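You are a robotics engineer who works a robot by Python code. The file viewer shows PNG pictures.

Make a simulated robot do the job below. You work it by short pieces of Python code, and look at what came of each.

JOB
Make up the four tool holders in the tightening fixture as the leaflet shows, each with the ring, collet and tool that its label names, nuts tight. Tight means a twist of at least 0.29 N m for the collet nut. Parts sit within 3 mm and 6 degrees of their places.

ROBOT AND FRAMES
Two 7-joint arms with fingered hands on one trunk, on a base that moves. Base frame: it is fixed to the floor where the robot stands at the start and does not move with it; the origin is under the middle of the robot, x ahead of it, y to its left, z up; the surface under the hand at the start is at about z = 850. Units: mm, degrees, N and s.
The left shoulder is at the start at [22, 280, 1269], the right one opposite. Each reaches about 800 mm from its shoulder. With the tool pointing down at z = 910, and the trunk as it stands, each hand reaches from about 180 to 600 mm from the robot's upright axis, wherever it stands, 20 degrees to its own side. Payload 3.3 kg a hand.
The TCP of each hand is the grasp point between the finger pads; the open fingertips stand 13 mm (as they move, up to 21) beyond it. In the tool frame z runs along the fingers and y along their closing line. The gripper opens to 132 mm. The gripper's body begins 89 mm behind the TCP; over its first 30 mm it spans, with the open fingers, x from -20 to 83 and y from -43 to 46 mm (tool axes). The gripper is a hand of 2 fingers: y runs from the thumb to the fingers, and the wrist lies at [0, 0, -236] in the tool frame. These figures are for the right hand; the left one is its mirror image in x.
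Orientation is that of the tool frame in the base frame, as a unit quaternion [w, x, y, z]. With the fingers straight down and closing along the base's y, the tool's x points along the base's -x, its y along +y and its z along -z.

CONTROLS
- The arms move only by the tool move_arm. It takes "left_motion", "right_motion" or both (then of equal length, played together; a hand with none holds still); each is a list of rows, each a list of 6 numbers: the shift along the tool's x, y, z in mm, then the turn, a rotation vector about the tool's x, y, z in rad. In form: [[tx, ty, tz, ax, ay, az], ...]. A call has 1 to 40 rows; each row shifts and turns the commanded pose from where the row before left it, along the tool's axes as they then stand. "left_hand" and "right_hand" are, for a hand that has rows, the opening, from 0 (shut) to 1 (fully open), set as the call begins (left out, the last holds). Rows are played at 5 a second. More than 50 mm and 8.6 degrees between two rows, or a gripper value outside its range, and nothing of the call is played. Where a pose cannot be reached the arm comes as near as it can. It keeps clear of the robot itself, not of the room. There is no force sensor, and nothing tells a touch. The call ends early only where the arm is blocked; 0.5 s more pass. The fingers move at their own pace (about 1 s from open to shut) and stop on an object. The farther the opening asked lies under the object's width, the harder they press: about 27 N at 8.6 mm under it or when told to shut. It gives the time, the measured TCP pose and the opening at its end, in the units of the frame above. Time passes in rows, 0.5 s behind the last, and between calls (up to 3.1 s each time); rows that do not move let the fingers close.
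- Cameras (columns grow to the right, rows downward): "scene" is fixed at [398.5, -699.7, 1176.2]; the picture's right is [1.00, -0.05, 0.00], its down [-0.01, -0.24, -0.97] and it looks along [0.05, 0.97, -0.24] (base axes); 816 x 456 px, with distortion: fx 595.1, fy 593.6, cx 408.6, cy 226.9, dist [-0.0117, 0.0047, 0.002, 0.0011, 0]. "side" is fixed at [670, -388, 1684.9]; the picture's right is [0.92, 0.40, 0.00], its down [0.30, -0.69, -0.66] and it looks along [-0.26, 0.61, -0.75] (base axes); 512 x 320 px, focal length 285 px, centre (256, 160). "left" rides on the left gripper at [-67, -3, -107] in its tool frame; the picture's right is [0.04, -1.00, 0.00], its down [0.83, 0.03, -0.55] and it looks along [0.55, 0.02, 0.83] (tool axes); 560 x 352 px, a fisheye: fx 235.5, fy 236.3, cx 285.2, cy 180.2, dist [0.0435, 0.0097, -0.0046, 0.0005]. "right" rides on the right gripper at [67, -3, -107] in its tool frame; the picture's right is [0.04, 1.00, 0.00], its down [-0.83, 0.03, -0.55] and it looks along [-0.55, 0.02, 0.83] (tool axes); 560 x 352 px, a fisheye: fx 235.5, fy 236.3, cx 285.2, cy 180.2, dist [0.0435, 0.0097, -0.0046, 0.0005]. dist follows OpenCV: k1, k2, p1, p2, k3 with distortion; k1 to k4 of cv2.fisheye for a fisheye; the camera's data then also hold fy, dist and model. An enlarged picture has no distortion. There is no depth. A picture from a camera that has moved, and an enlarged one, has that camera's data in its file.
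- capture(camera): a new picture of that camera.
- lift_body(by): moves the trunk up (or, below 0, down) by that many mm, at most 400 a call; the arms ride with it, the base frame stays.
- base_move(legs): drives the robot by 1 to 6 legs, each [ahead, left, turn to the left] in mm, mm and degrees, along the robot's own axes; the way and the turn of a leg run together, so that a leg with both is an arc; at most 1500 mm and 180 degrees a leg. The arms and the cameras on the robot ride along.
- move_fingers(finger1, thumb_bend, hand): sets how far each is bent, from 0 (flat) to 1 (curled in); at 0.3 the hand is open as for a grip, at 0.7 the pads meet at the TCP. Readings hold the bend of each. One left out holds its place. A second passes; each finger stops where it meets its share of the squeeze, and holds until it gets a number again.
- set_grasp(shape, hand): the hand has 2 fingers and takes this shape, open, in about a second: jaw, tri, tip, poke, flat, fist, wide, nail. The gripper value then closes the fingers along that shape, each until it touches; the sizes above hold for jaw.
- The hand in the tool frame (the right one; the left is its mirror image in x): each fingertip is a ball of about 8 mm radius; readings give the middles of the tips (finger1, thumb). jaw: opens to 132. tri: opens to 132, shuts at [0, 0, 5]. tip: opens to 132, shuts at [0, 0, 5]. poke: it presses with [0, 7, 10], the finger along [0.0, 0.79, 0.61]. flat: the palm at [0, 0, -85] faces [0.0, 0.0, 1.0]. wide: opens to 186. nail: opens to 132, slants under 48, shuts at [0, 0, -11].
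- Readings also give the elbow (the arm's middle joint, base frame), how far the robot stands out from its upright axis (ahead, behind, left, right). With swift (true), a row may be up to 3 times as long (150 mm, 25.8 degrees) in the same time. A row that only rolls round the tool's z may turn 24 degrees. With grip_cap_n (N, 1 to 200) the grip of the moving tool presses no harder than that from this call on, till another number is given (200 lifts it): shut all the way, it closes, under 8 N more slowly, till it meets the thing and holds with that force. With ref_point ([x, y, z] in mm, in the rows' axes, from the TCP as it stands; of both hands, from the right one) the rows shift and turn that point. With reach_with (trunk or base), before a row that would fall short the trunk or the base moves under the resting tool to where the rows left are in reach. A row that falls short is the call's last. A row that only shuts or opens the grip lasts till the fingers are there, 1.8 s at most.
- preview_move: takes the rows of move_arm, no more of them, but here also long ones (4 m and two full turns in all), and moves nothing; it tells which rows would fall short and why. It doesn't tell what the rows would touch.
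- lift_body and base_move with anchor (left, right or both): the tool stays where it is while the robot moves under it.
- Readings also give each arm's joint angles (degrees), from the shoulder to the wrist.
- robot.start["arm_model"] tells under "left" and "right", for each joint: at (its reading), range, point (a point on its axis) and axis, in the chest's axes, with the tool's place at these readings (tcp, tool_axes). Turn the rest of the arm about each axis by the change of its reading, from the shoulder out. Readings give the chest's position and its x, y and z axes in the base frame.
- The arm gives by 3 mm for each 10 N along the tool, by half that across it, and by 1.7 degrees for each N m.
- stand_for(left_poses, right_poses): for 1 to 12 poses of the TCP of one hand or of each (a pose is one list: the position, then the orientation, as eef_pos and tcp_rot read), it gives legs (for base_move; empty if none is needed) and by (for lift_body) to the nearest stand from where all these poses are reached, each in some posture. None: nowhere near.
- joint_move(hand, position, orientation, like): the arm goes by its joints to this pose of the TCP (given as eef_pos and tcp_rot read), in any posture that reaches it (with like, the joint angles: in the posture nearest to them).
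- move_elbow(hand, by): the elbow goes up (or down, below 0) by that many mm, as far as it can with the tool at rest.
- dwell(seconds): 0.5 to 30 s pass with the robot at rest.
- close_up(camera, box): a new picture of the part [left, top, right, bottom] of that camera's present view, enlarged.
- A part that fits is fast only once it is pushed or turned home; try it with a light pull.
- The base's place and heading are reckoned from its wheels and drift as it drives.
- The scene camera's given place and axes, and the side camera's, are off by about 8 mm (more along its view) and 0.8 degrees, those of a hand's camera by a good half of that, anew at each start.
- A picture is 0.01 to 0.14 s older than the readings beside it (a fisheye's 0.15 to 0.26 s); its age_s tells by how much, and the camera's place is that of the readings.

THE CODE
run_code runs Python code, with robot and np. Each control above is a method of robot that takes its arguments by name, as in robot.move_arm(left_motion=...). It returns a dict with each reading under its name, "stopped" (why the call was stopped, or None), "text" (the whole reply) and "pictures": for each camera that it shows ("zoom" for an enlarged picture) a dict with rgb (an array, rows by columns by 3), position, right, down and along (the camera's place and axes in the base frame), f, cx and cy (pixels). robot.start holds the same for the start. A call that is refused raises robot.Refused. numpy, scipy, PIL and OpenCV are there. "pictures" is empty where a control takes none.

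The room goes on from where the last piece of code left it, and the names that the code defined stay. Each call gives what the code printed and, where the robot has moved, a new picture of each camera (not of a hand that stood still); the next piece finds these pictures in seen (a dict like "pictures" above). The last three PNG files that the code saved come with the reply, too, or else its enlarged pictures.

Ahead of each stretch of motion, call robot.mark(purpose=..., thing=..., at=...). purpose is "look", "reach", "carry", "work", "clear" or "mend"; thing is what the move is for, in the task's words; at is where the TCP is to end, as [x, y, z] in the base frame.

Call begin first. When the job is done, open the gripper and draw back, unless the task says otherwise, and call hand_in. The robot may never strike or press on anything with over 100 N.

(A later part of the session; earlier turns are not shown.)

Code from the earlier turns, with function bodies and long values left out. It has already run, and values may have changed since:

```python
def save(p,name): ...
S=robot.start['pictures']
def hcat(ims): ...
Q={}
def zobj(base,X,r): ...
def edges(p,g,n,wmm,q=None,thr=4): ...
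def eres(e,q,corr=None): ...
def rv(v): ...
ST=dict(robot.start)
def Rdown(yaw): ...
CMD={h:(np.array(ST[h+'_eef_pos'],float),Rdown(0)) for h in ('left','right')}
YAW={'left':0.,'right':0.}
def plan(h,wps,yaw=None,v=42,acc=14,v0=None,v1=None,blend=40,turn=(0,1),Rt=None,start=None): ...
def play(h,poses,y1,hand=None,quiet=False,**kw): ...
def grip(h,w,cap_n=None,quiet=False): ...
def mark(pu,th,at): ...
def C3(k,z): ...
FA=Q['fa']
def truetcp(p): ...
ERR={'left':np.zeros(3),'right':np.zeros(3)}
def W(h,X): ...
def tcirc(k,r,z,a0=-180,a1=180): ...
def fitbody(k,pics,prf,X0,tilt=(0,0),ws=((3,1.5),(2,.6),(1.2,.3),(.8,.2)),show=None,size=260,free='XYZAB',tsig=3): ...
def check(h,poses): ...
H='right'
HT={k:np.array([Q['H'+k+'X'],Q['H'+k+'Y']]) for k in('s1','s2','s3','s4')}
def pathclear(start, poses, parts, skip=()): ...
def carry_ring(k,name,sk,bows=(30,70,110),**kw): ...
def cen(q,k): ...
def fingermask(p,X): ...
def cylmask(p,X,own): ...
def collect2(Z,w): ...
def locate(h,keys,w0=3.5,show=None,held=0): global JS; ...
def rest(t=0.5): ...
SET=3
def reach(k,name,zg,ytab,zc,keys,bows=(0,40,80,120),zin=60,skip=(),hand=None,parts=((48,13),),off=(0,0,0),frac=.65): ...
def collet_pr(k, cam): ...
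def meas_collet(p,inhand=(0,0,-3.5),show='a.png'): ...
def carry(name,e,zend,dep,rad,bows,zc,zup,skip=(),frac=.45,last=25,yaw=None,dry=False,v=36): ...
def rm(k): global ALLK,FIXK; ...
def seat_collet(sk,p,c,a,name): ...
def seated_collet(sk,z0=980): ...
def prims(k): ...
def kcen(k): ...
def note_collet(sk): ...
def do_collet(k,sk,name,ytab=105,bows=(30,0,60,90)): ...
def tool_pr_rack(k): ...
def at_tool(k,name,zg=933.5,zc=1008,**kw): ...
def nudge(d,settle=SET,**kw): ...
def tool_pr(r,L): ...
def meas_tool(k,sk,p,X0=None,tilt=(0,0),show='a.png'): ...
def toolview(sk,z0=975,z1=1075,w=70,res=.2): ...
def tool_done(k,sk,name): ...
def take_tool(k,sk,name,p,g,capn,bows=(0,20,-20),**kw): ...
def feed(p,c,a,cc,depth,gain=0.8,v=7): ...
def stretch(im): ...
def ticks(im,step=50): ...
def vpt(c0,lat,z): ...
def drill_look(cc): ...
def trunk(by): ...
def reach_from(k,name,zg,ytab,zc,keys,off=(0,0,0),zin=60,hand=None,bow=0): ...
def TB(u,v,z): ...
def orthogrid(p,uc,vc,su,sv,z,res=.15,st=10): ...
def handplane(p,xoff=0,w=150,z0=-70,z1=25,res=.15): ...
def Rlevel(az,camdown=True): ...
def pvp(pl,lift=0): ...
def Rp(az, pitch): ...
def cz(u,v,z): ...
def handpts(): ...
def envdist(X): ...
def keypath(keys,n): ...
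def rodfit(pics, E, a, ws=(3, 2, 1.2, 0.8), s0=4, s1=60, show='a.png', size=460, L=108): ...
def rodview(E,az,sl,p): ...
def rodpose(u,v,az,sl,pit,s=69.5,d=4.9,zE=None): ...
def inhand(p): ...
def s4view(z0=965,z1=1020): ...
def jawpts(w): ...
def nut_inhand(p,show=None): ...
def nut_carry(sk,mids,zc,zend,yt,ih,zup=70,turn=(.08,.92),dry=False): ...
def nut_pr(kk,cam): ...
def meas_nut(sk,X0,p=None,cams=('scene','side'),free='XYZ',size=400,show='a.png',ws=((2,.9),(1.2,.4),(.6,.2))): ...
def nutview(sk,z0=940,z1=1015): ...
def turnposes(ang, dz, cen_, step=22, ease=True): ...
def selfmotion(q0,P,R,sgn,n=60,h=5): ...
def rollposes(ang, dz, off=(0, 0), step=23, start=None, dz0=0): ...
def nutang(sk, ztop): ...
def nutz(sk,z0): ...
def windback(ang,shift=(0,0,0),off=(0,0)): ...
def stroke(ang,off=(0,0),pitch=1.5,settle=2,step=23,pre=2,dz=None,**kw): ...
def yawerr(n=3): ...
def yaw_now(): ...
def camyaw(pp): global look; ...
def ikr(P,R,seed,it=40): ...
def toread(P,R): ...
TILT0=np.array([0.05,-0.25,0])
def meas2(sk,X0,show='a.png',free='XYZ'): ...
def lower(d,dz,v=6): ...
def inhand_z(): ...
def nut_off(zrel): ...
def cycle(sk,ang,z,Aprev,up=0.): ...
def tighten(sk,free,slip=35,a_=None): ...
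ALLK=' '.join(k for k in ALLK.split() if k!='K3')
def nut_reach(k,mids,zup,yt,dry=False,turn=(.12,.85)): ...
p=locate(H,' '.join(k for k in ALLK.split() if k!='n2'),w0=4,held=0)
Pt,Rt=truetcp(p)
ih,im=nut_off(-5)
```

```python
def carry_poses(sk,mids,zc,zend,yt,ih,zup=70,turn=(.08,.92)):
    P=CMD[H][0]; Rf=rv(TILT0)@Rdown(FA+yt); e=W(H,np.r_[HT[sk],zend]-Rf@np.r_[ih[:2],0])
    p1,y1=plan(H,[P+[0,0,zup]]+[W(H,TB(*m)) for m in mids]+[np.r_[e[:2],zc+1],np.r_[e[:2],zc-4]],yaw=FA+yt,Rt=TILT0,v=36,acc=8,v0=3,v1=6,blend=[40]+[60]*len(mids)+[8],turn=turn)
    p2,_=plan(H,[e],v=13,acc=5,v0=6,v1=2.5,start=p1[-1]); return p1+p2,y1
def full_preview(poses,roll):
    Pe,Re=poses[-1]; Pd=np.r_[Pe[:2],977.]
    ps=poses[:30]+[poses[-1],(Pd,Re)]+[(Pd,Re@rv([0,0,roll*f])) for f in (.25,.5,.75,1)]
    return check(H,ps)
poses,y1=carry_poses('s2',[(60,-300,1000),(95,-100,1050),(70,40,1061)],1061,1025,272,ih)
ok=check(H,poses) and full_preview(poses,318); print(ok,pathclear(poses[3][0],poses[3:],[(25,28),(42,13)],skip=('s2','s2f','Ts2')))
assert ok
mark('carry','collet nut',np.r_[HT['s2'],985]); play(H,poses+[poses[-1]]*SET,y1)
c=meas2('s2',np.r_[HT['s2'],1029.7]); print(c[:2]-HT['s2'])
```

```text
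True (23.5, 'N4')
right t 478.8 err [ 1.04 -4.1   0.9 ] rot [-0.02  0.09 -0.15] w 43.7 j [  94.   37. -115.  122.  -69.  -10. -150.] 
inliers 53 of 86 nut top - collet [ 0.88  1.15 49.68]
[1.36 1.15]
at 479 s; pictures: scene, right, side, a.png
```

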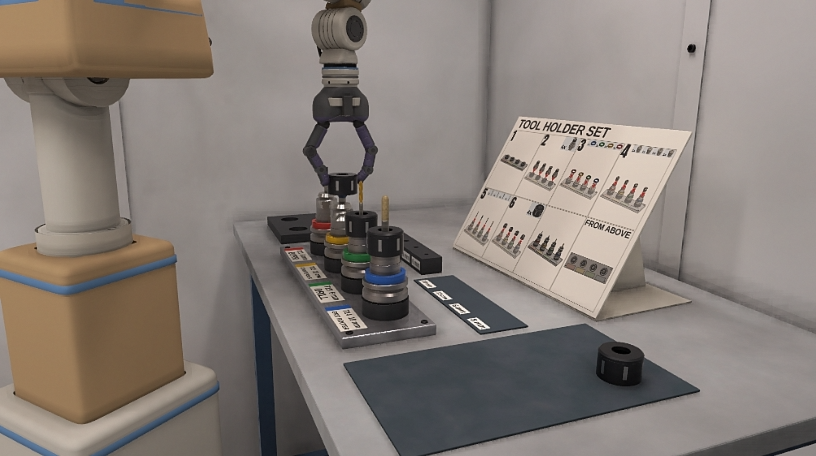

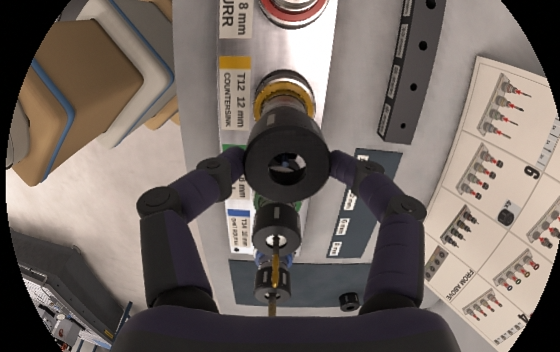

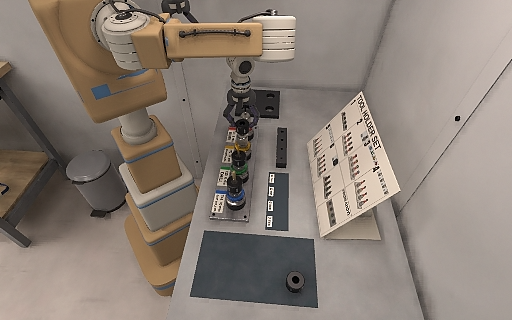

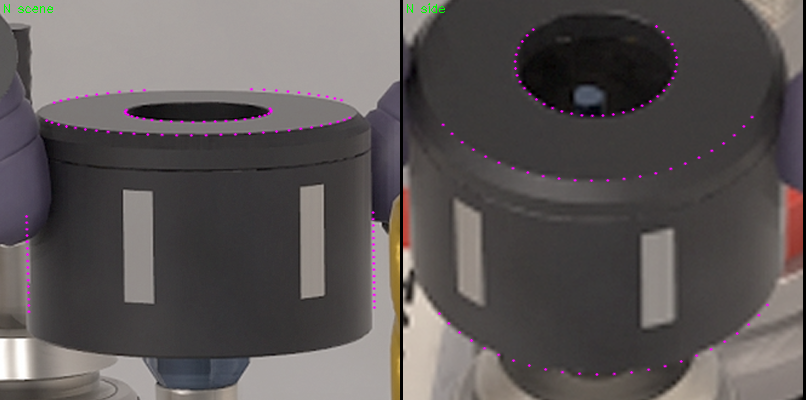

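```python
lower(np.array([-1.2,-1.15]),c[2]-1002.5,v=7)
c=meas2('s2',np.r_[HT['s2'],1002.5]); print(c[:2]-HT['s2'],c[2]); oh,im=nut_off(-4.7)
```

```text
right t 480.5 err [-0.76 -4.13  1.36] rot [-0.02  0.09 -0.15] w 43.8 j [  89.   36. -117.  118.  -66.  -14. -153.] 
inliers 61 of 87 nut top - collet [-0.99 -0.   22.63]
[-0.51 -0.  ] 1002.7085205940787
nut in hand [ 0.75  0.22 -5.48] inl 34
at 481 s; pictures: scene, right, side, a.png
```

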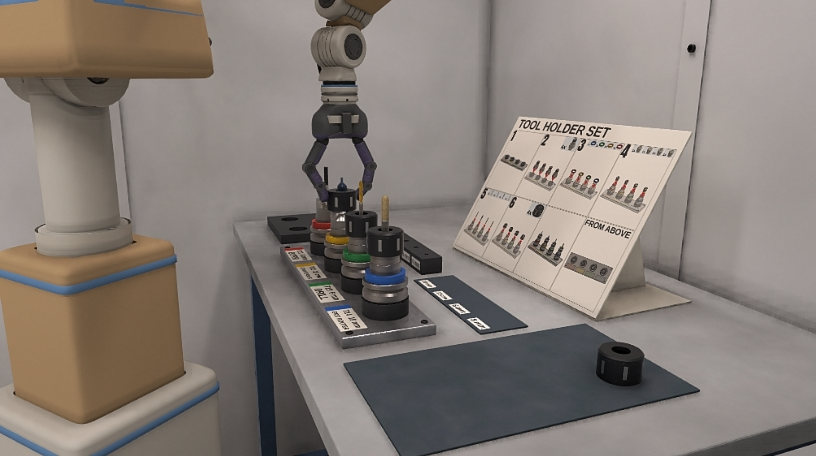

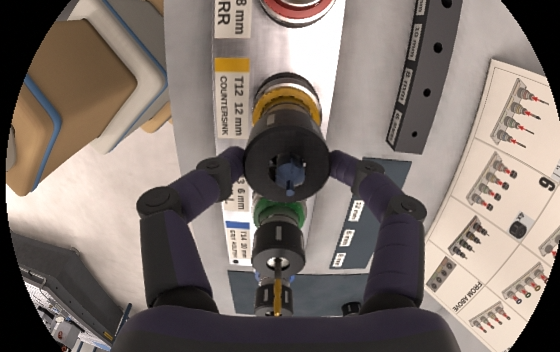

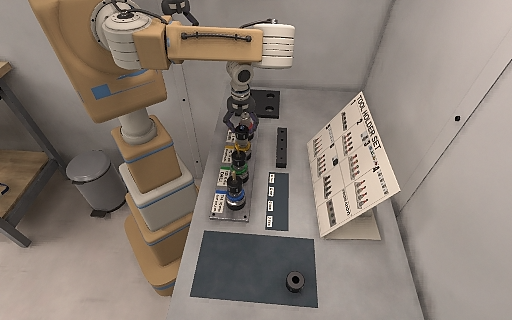

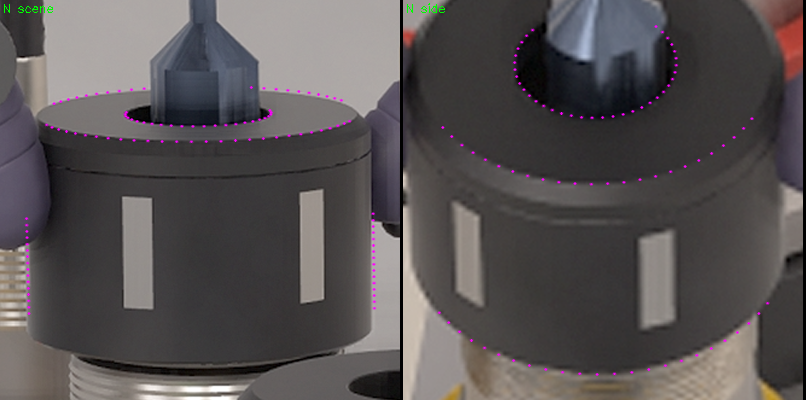

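```python
mark('work','collet nut',np.r_[HT['s2'],980])
lower(np.array([0.7,0.0]),c[2]-989.6+1.5,v=5)
c2=meas2('s2',np.r_[HT['s2'],989.6]); print(c2[:2]-HT['s2'],c2[2]); A0=nutang('s2',989.6); print(A0,nutz('s2',989.6)[0])
```

```text
right t 481.8 err [ 0.04 -2.94  1.67] rot [-0.09 -0.   -0.15] w 43.9 j [  87.   36. -117.  116.  -65.  -15. -155.] 
inliers 68 of 84 nut top - collet [-0.36  0.21  9.4 ]
[0.13 0.21] 989.4849100306546
14.0 989.57
at 482 s; pictures: scene, right, side, a.png
```

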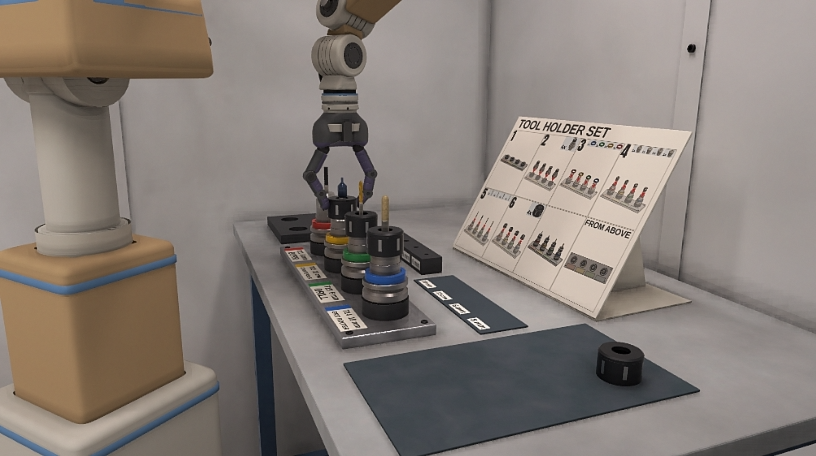

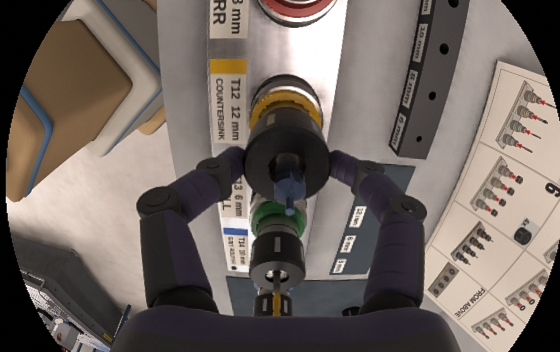

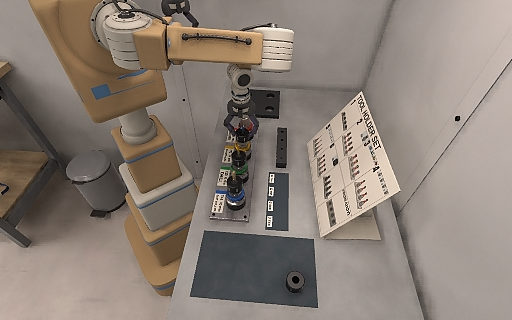

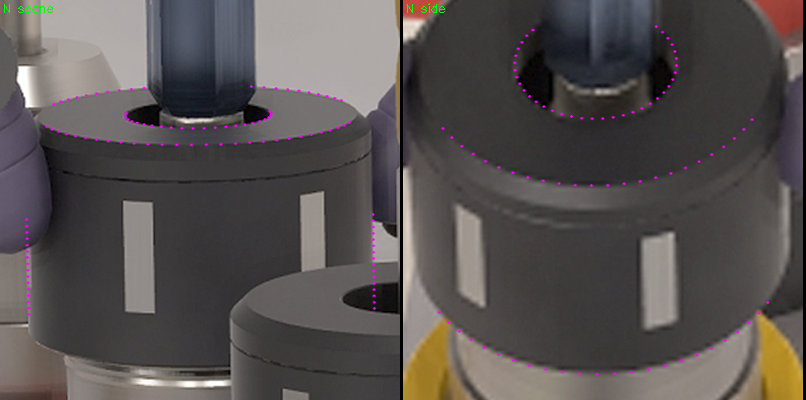

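```python
def first_stroke(sk,ang,A0,off=(0,0)):
    poses=rollposes(ang,1.5*ang/360,off); assert check(H,poses)
    play(H,poses+[poses[-1]],YAW[H]-ang)
    z,_=nutz(sk,989.6-1.5*ang/360); A=nutang(sk,z); print(sk,'lag',round((A-(A0-ang)+30)%60-30,1),'z',z); return z,A
def cycle(sk,ang,z,Aprev,sh=(0,0),up=0.):
    P,R=CMD[H]; windback(ang,R@np.r_[sh,0]+[0,0,up]); oh,im=nut_off(-5.5); a_=nutang(sk,z)
    off=oh[:2]*.6 if np.linalg.norm(oh[:2])<3 else np.zeros(2)
    stroke(ang,off,settle=1); z2,_=nutz(sk,z-1.5*ang/360); A=nutang(sk,z2)
    lag=(A-(a_-ang)+30)%60-30; print(sk,'before',Aprev,a_,'after',A,'lag',round(lag,1),'z',z2); return z2,A,off,im
z_,A1=first_stroke('s2',319,A0,(0.3,0)); assert abs(z_-988.25)<.4
z_,A2,off,im1=cycle('s2',327,z_,A1,(0.3,0),0.8); assert abs(z_-986.9)<.4
z_,A3,off,im2=cycle('s2',327,z_,A2,off)
save(hcat([im1,im2,nutview('s2')]),'a.png')
```

```text
right t 485.2 err [ 0.57 -4.98  0.29] rot [-0.05  0.25 -0.09] w 44.0 j [  80.   38. -108.  115.  -71.  -17.  162.] 
s2 lag 0.5 z 988.15
right t 489.7 err [ 0.34 -4.12 -0.2 ] rot [-0.11  0.15  0.15] w 61.4 j [  93.   33. -127.  117.  -57.  -13. -161.] 
nut in hand [ 0.53  1.04 -7.07] inl 34
right t 494.5 err [-0.16 -5.6  -1.04] rot [-0.02 -0.11 -0.06] w 44.1 j [  79.   38. -106.  115.  -73.  -18.  162.] 
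s2 before 55.5 55.7 after 30.0 lag 1.3 z 986.81
right t 499.0 err [ 0.22 -6.6  -0.94] rot [0.09 0.03 0.15] w 61.3 j [  93.   32. -128.  116.  -56.  -14. -162.] 
nut in hand [ 1.28  0.2  -7.22] inl 34
right t 504.0 err [ 0.87 -5.57 -2.48] rot [-0.11  0.03 -0.06] w 44.3 j [  79.   38. -107.  115.  -72.  -18.  161.] 
s2 before 30.0 30.2 after 3.0 lag -0.2 z 985.4
at 504 s; pictures: scene, right, side, a.png
```

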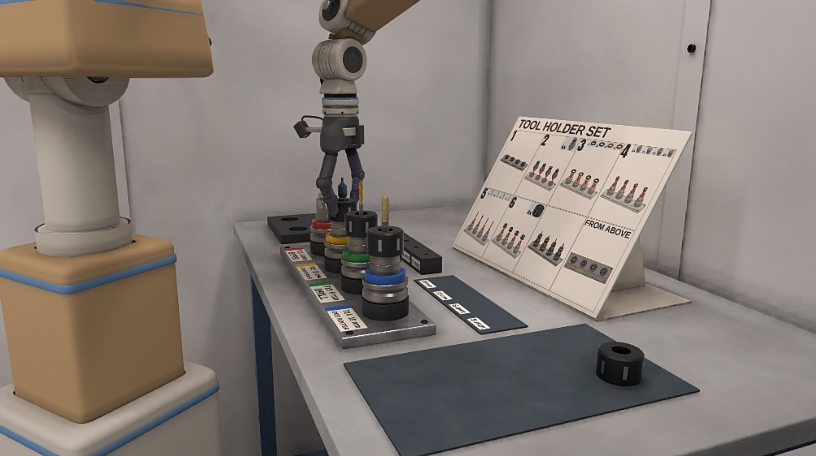

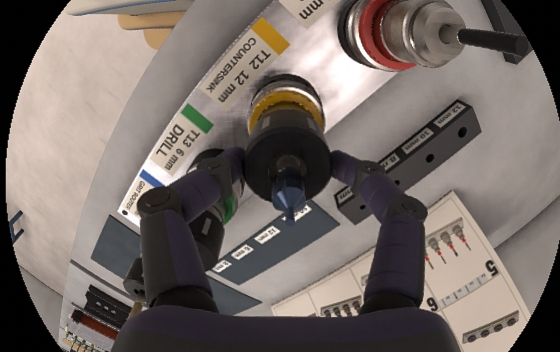

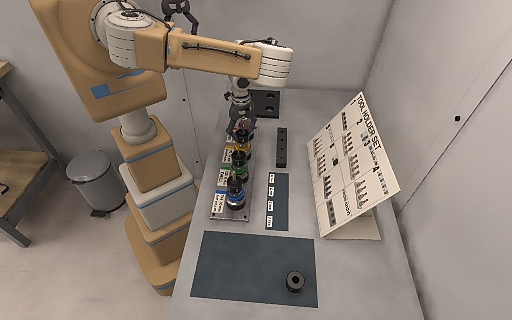

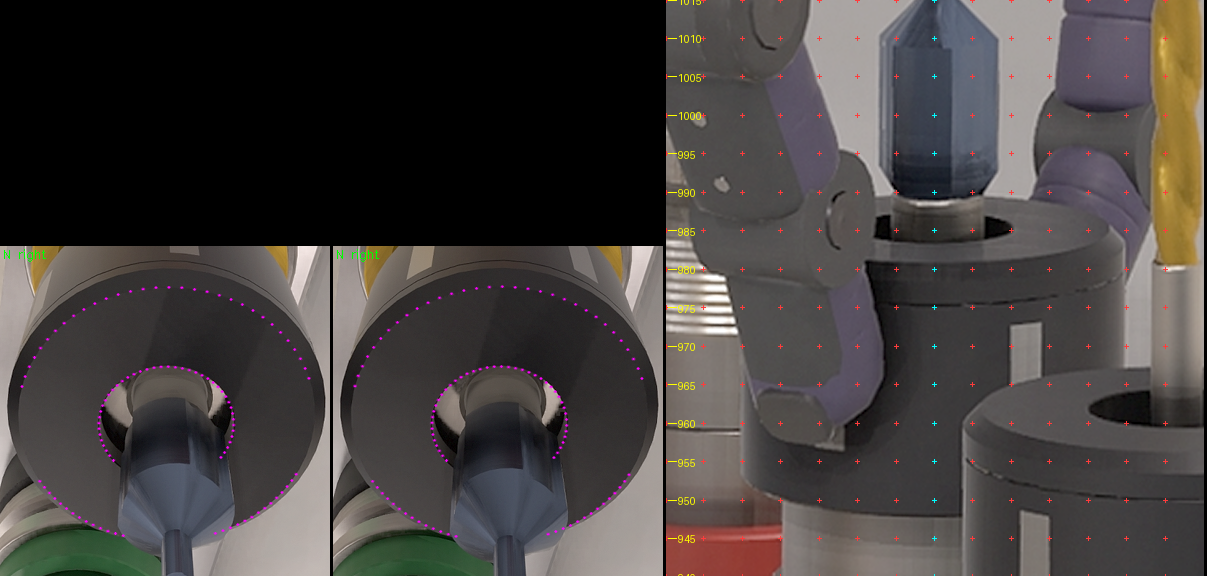

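```python
P,R=CMD[H]; windback(195,R@np.array([1.0,.2,0])+[0,0,1.5]); oh,im=nut_off(-5.8); a_=nutang('s2',985.5); print(a_,nutz('s2',985.5)[0])
if np.linalg.norm(oh[:2])>1.3:
    P,R=CMD[H]; play(H,[(P+R@np.r_[oh[:2],0],R)],YAW[H],quiet=True)
A4=tighten('s2',160,35,a_); print(A0,A4)
```

```text
right t 507.3 err [-0.73 -4.71 -0.58] rot [-0.05  0.25  0.19] w 61.2 j [  92.   33. -125.  117.  -58.  -14.  -30.] 
nut in hand [ 0.74 -0.32 -6.38] inl 25
3.0 985.38
right t 511.6 err [-1.43 -3.7  -1.51] rot [0.14 0.08 0.63] w 44.5 j [  78.   38. -106.  115.  -72.  -18.  161.] 
nut in hand [-2.66  0.27 -5.67] inl 34
loaded (np.float64(-27.25), np.float64(-27.18), np.float64(160.8)) open (np.float64(-27.77), np.float64(-27.88), np.float64(161.1)) z 984.94 angle 12.5 turned (mod 60) 50.5 hand 15
14.0 12.5
at 513 s; pictures: scene, right, side, a.png
```

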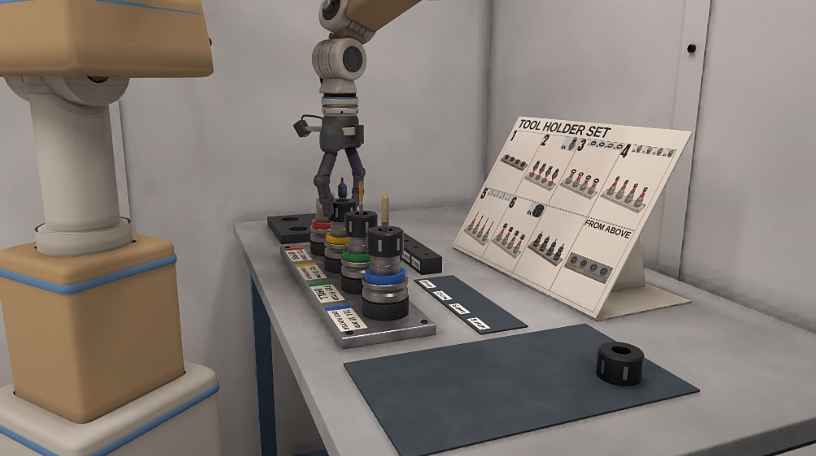

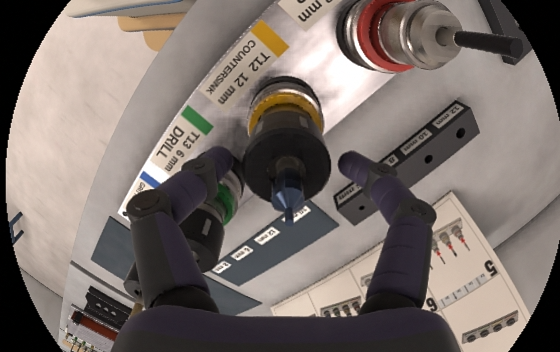

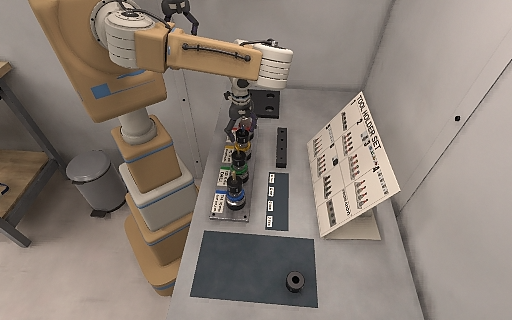

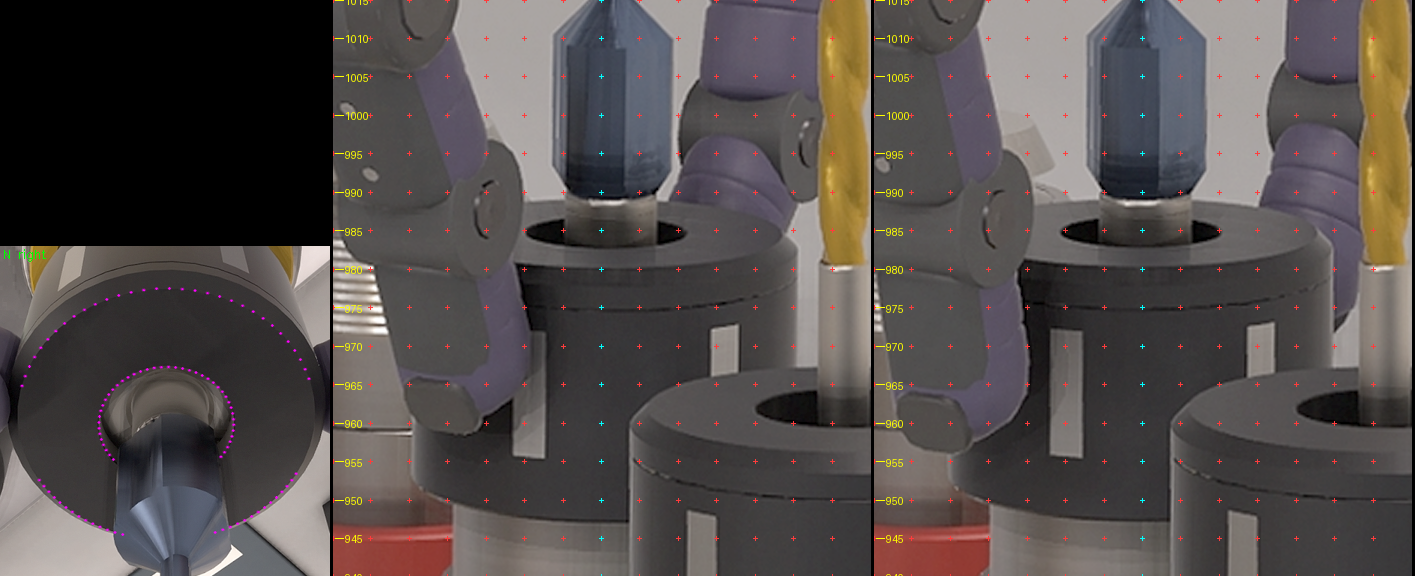

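```python
ALLK=' '.join(k for k in ALLK.split() if k!='K2'); print(ALLK, YAW[H]-FA)
ERR[H]=np.array([-1.5,0.3,-0.3])
print(nut_reach('n4',[(85,-40,1052),(150,-320,990)],1052,110,dry=True))
```

```text
s1 s2 s3 s4 L1 L2 L3 L4 w0 w1 w2 w3 K1 n4 -47.00000000000003
28 (15.3, 'Ts3') [8.7, 10.8, 16.5, 25.7, 25.7, 24.2, 24.3, 28.3, 26.7, 20.7, 17.8, 15.3, 23.8, 31.3]
True
at 513 s; pictures: scene, side
```

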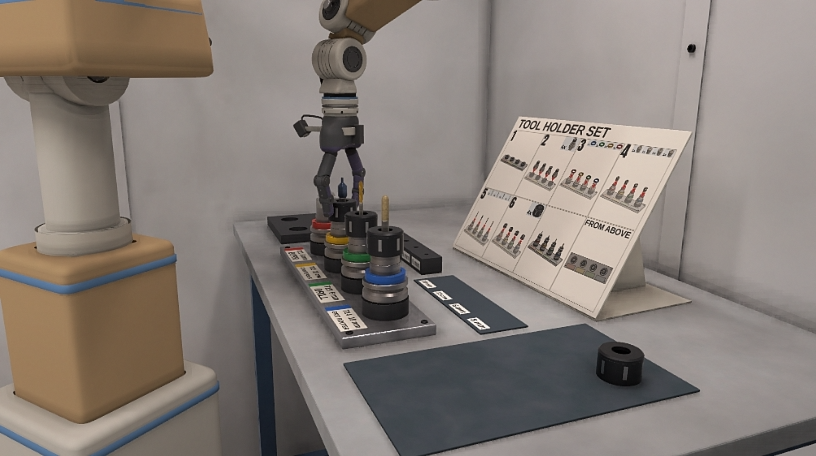

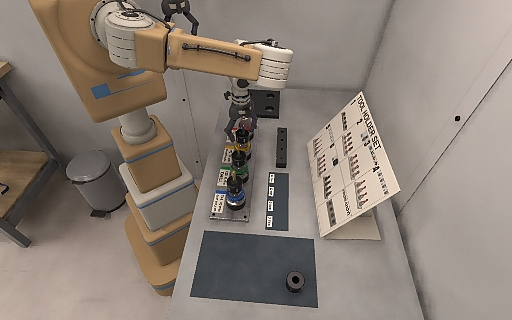

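```python
assert nut_reach('n4',[(100,-25,1056),(150,-320,990)],1056,110)
oh,im=nut_off(-5.3); print(ST['right_fingertips']); save(im,'a.png')
```

```text
29 (25.2, 'Ts2') [8.7, 9.9, 16.5, 25.5, 25.7, 25.2, 26.4, 26.5, 31.7, 30.8, 30.4, 27.7, 31.3, 33.0]
right t 519.3 err [ 1.58 -5.37 -2.7 ] rot [ 0.    0.1  -0.11] w 66.3 j [  36.   64. -119.   21.  -13.   47.  -68.] 
nut in hand [-2.61  0.47 -7.46] inl 42
[[-0.6, 40.3, 5.3], [0.0, -41.8, 4.1]]
at 519 s; pictures: scene, right, side, a.png
```

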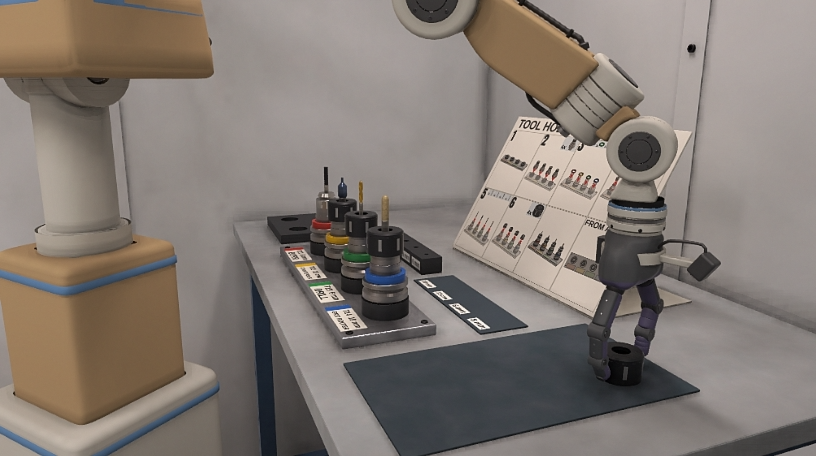

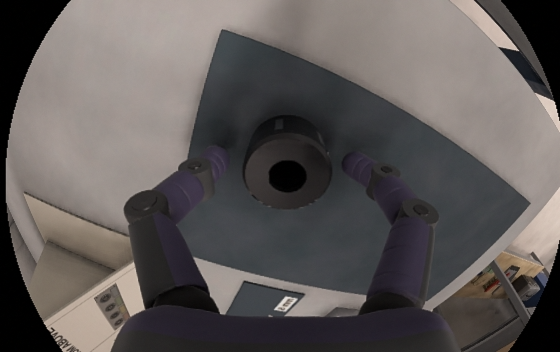

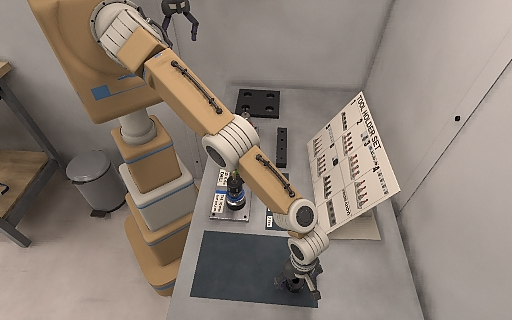

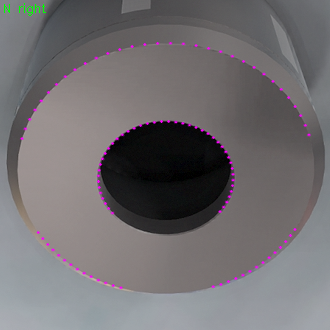

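```python
P,R=CMD[H]; Pn=P+R@np.array([-2.6,0.5,-1.8])
play(H,[(Pn,R),(Pn,R)],YAW[H],quiet=True); oh,im=nut_off(-5.7); assert abs(oh[0])<1.3
grip(H,0.0,cap_n=200); ih,im=nut_off(oh[2]); rm('n4'); save(im,'a.png')
ERR[H]=np.array([-1.0,1.5,0.0])
poses,y1=carry_poses('s1',[(140,-300,1000),(110,0,1055),(70,150,1066)],1066,1011,272,ih)
ok=check(H,poses) and full_preview(poses,318); print(len(poses),ok,pathclear(poses[3][0],poses[3:],[(25,28),(42,13)],skip=('s1','s1f','Ts1')),min(envdist(a+ERR[H]+jawpts(44)@b.T) for a,b in poses[2:-6]))
```

```text
nut in hand [ 1.37 -0.43 -4.76] inl 43
Traceback (most recent call last):
  File "code200", line 2, in <module>
    play(H,[(Pn,R),(Pn,R)],YAW[H],quiet=True); oh,im=nut_off(-5.7); assert abs(oh[0])<1.3
                                                                           ^^^^^^^^^^^^^^
AssertionError
at 521 s; pictures: scene, right, side, 2399_zoom.png
```

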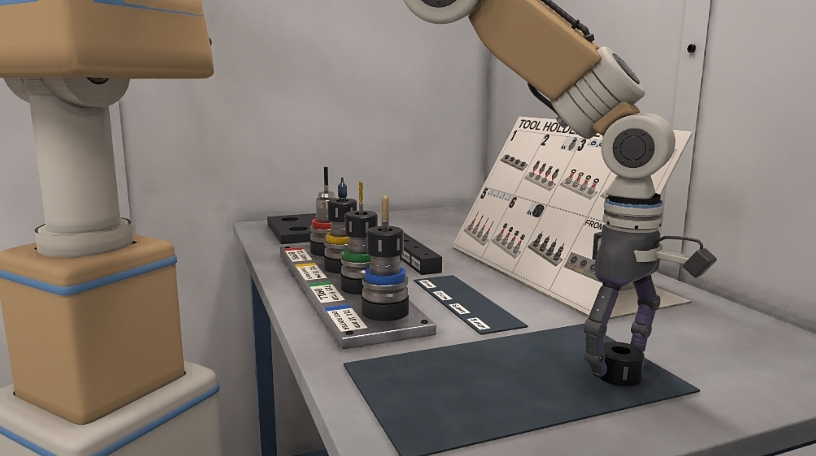

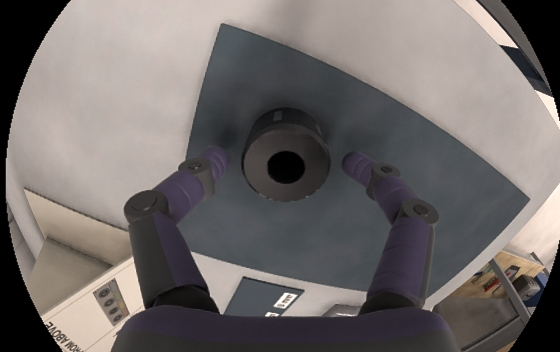

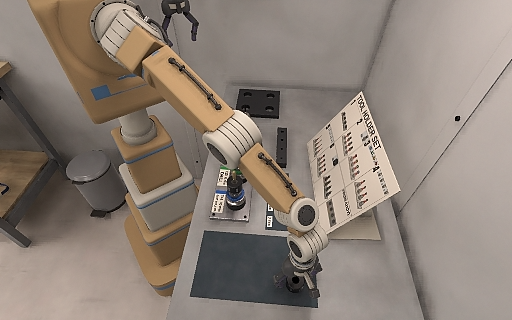

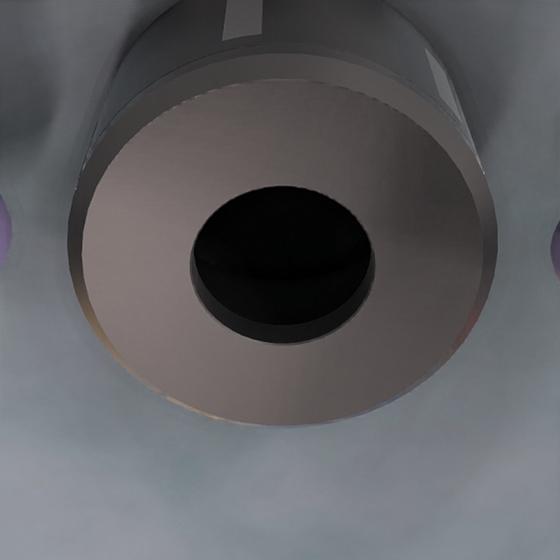

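```python
grip(H,0.0,cap_n=200); ih,im=nut_off(oh[2]); rm('n4'); save(im,'a.png')
ERR[H]=np.array([-1.0,1.5,0.0])
poses,y1=carry_poses('s1',[(140,-300,1000),(110,0,1055),(70,150,1066)],1066,1012,272,ih)
ok=check(H,poses) and full_preview(poses,318); print(len(poses),ok,pathclear(poses[3][0],poses[3:],[(25,28),(42,13)],skip=('s1','s1f','Ts1')),min(envdist(a+ERR[H]+jawpts(44)@b.T) for a,b in poses[2:-6]))
```

```text
right t 522.3 err [-0.28 -5.56 -1.49] rot [ 0.    0.1  -0.11] w 44.2 j [  40.   67. -119.   29.  -17.   42.  -71.] 
nut in hand [ 1.7  -0.46 -4.33] inl 44
33 True (40.0, 'N2') (22.6, 'Ts1')
at 522 s; pictures: scene, right, side, a.png
```

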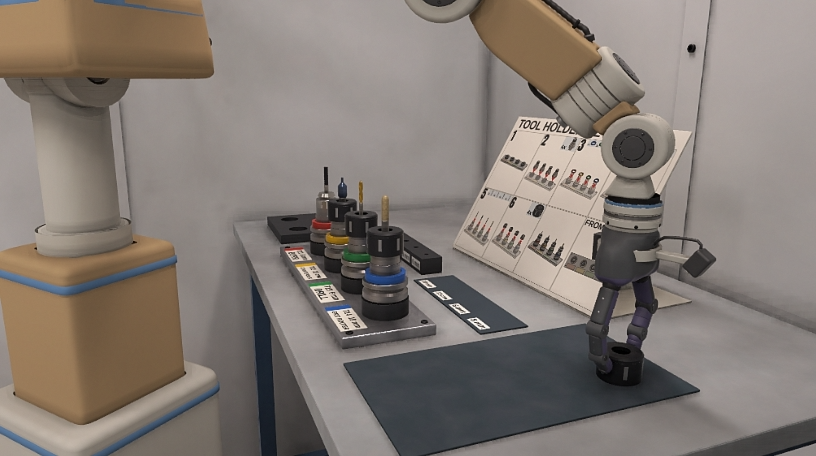

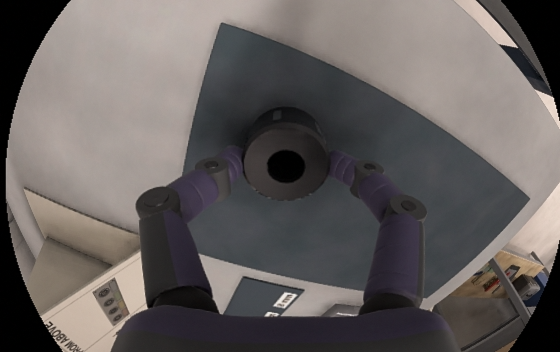

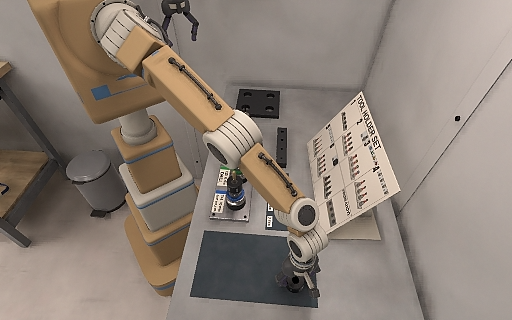

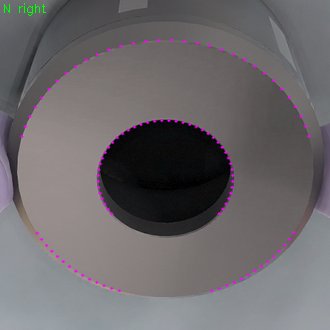

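```python
mark('carry','collet nut',np.r_[HT['s1'],985]); play(H,poses+[poses[-1]]*SET,y1)
c=meas2('s1',np.r_[HT['s1'],1016.3]); print(c[:2]-HT['s1'],c[2]); oh,im=nut_off(ih[2])
```

```text
right t 530.3 err [-0.13 -5.15 -1.8 ] rot [ 0.2   0.21 -0.09] w 43.8 j [  92.   18. -116.   98.  -64.   -2. -153.] 
inliers 41 of 80 nut top - collet [ 0.69 -0.43 34.3 ]
[ 0.72 -0.8 ] 1014.2032956898987
nut in hand [ 2.84 -0.05 -5.2 ] inl 26
at 530 s; pictures: scene, right, side, a.png
```

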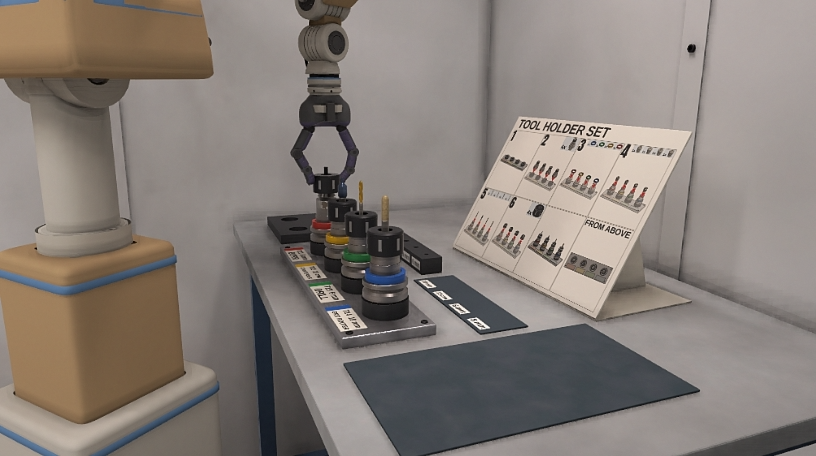

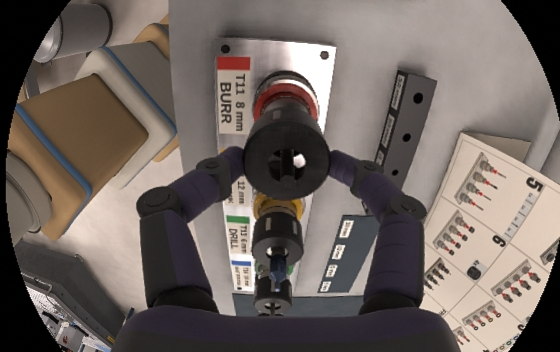

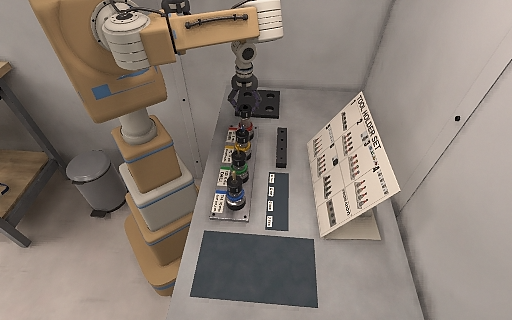

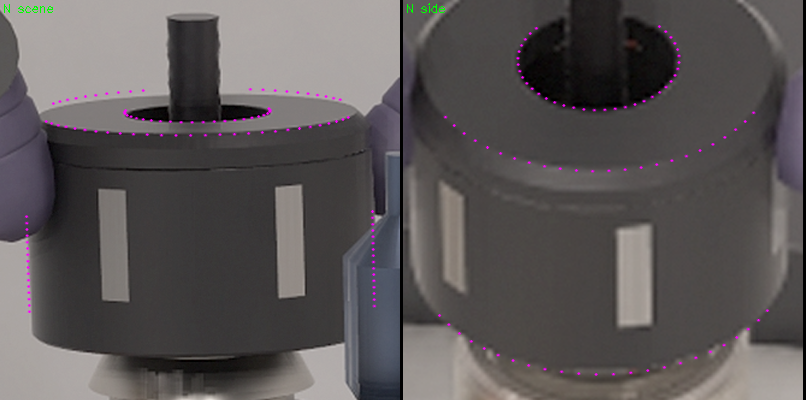

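```python
p=locate(H,ALLK.replace(' K1',''),held=27); Pt,Rt=truetcp(p)
def meas3(sk,X0,p,tilts=((0,0),(0,3),(0,-3))):
    import io,contextlib
    pics=[zobj(S[c_],X0-[0,0,14],40) for c_ in ('scene','side')]+[zobj(p,X0,30)]; best=None
    prf=lambda kk,cam: nut_pr(kk,cam)+([(tcirc(kk,25,-32,-50,10),10)] if cam=='scene' else [])
    for tl in tilts:
      for d in ([0,0,0],[0,1.5,0],[0,-1.5,0]):
        with contextlib.redirect_stdout(io.StringIO()):
            c,a,ims=fitbody('N',pics,prf,X0+d,tl,ws=((2,.9),(1.2,.4),(.6,.2)),free='XYZAB',size=400,tsig=6)
        E=[e for q in pics for g,n in prf('N',q['cam']) for e in [edges(q,g,n,.6)] if len(e['t'])>1]
        r=np.concatenate([eres(e,Q) for e in E]); s_=(abs(r)<.2).sum()
        if best is None or s_>best[0]: best=(s_,c,a,ims,len(r))
    s_,c,a,ims,n=best; print('inliers',s_,'of',n,'top - holder',(c[:2]-HT[sk]).round(2),c[2].round(2),'tilt deg',np.degrees(a[:2]).round(2),'bottom - holder',((c-32*a)[:2]-HT[sk]).round(2))
    save(hcat(ims),'a.png'); return c,a
c,a=meas3('s1',c,p); print(Rt.T@(c-Pt),Rt.T@a)
```

```text
loc tries 7 n 99 med 0.22 jit [-0.83  0.15 -0.28  1.07 -9.35  4.07] true [ 299.3   391.01 1002.12] err [-2.28 -3.02 -9.89] tilt [-0.54 -0.1   0.26]
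inliers 79 of 106 top - holder [ 0.77 -1.  ] 1013.96 tilt deg [-0.55  1.41] bottom - holder [ 1.08 -1.78]
[  4.13   2.76 -11.88] [ 0.02  0.   -1.  ]
at 530 s; pictures: a.png
```

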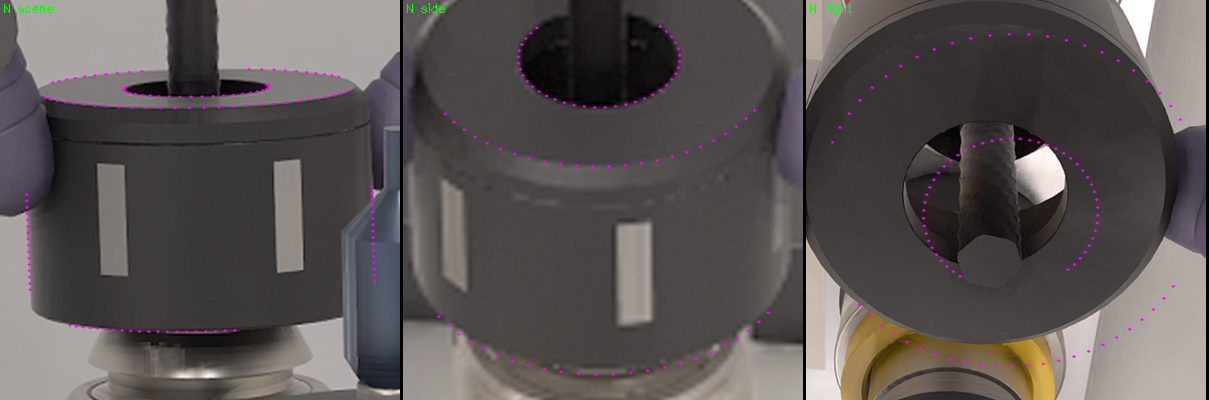

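```python
ERR[H]=np.array([-1.0,0.0,-1.8]); P,R=CMD[H]; cn=P+R@np.array([2.3,0,-4.5])
w=np.degrees(np.cross(a,[0,0,1.]))*.85; dz=c[2]-1002.7; d=np.r_[HT['s1']-c[:2],0]; print(w,d)
ps,_=plan(H,[P-[0,0,dz]],v=4,acc=2,v0=1.2,v1=1.5); poses=[]
for i,(q_,_) in enumerate(ps):
    f=min(1,(i+1)/2); Rw=rv(w*f); poses.append((cn+Rw@(P-cn)+d*f+(q_-P),Rw@R))
assert check(H,poses); play(H,poses+[poses[-1]]*2,YAW[H])
def meas3(sk,X0,tilts=((0,0),(0,3),(0,-3))):
    import io,contextlib
    pics=[zobj(S[c_],X0-[0,0,14],40) for c_ in ('scene','side')]; best=None
    prf=lambda kk,cam: nut_pr(kk,cam)+([(tcirc(kk,25,-32,-50,10),10)] if cam=='scene' else [])
    for tl in tilts:
      for d in ([0,0,0],[0,1.5,0],[0,-1.5,0]):
        with contextlib.redirect_stdout(io.StringIO()):
            c,a,ims=fitbody('N',pics,prf,X0+d,tl,ws=((2,.9),(1.2,.4),(.6,.2)),free='XYZAB',size=400,tsig=6)
        E=[e for q in pics for g,n in prf('N',q['cam']) for e in [edges(q,g,n,.6)] if len(e['t'])>1]
        r=np.concatenate([eres(e,Q) for e in E]); s_=(abs(r)<.2).sum()
        if best is None or s_>best[0]: best=(s_,c,a,ims,len(r))
    s_,c,a,ims,n=best; print('inliers',s_,'of',n,'top - holder',(c[:2]-HT[sk]).round(2),c[2].round(2),'tilt deg',np.degrees(a[:2]).round(2),'bottom - holder',((c-32*a)[:2]-HT[sk]).round(2))
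    save(hcat(ims),'a.png'); return c,a
c,a=meas3('s1',np.r_[HT['s1'],1002.7])
```

```text
[ 1.19  0.47 -0.  ] [-0.77  1.    0.  ]
right t 531.6 err [ 0.49 -4.15 -2.79] rot [-0.19  0.3  -0.15] w 43.7 j [  91.   18. -117.   97.  -63.   -3. -154.] 
inliers 71 of 89 top - holder [-0.19  0.68] 1002.26 tilt deg [-0.    0.49] bottom - holder [-0.19  0.4 ]
at 532 s; pictures: scene, right, side, a.png
```

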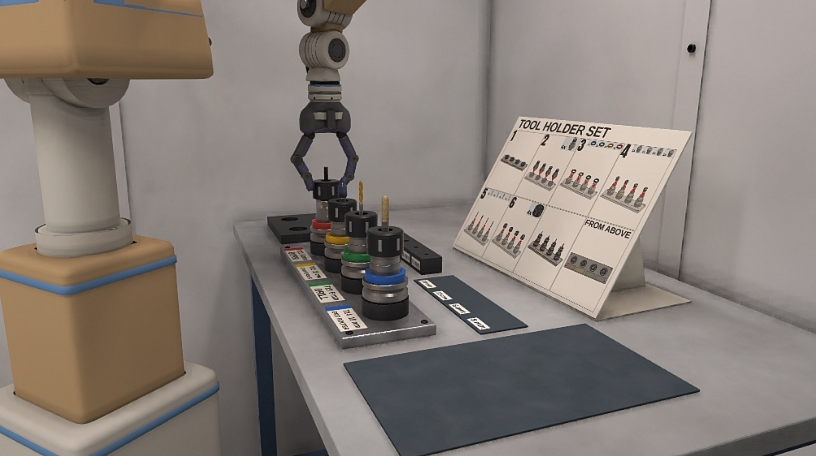

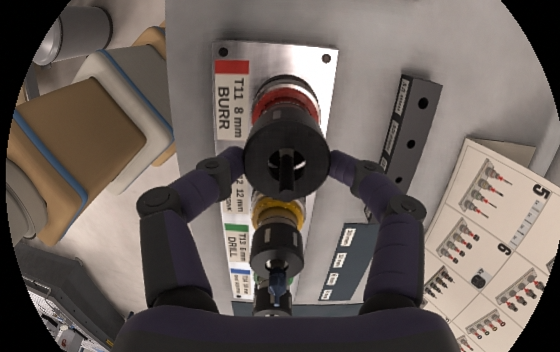

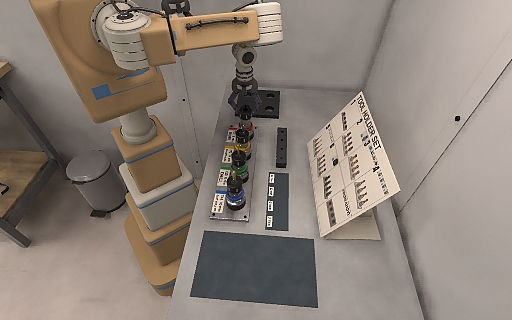

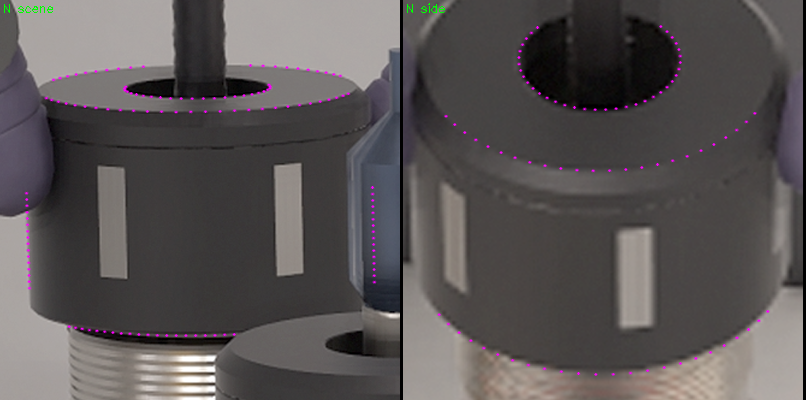

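```python
mark('work','collet nut',np.r_[HT['s1'],980])
lower(np.array([0.2,-0.45]),c[2]-989.6+1.5,v=5)
c2,a2=meas3('s1',np.r_[HT['s1'],989.6],tilts=((0,0),)); A0=nutang('s1',989.6); print(A0,nutz('s1',989.6)[0]); oh,im=nut_off(-4.5)
```

```text
right t 532.9 err [ 0.38 -4.5  -0.03] rot [-0.09  0.24  0.01] w 43.7 j [  89.   17. -117.   96.  -61.   -4. -155.] 
inliers 73 of 90 top - holder [0.02 0.31] 989.44 tilt deg [0.03 0.01] bottom - holder [0.01 0.3 ]
6.0 989.5
nut in hand [ 2.35 -0.03 -4.78] inl 16
at 533 s; pictures: scene, right, side, a.png
```

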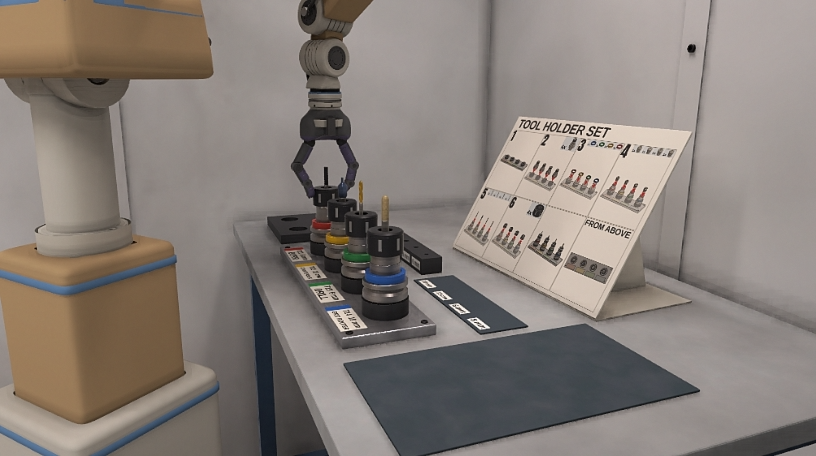

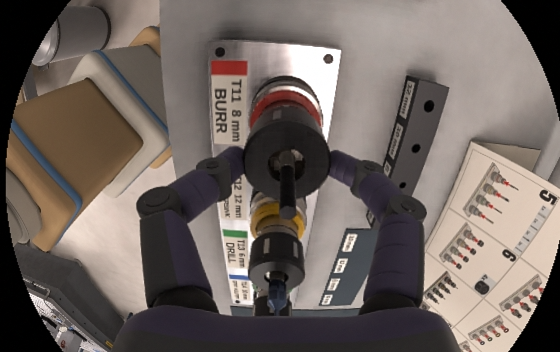

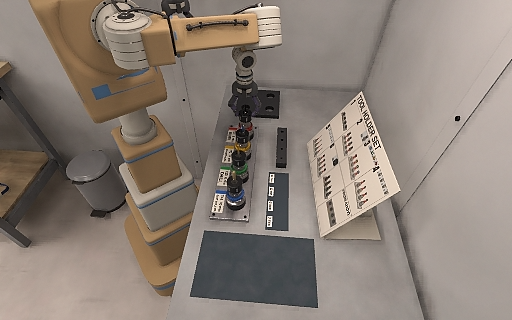

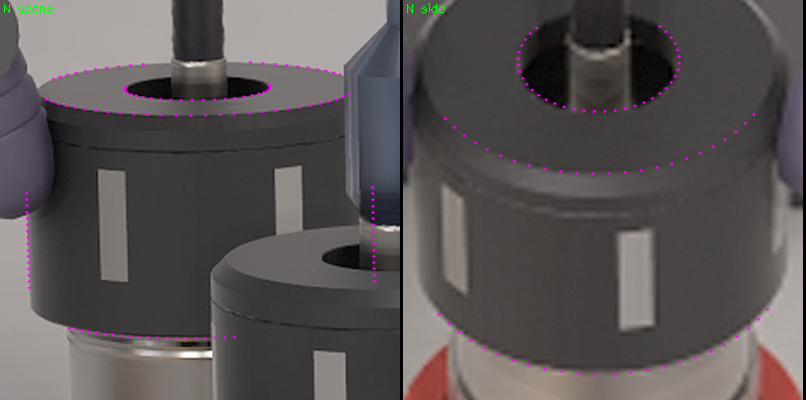

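```python
P,R=CMD[H]; Ru=rv(TILT0)@Rdown(YAW[H]); o_=np.array([2.0,0,5.0]); R1=Ru@rv([0,0,6]); p0=(P+R@o_-R1@o_,R1)
poses=[p0]+rollposes(313,1.3,(2.0,0),start=p0); assert check(H,poses)
play(H,poses+[poses[-1]],YAW[H]-319)
z_,im=nutz('s1',988.2); A1=nutang('s1',z_); print(A1,z_,'expected',(A0-319)%60); save(hcat([im,nutview('s1')]),'a.png')
```

```text
right t 536.5 err [ 0.17 -4.63 -2.38] rot [ 0.14  0.08 -0.2 ] w 43.7 j [  79.   19. -101.   91.  -75.  -11.  158.] 
47.7 988.04 expected 47.0
at 536 s; pictures: scene, right, side, a.png
```

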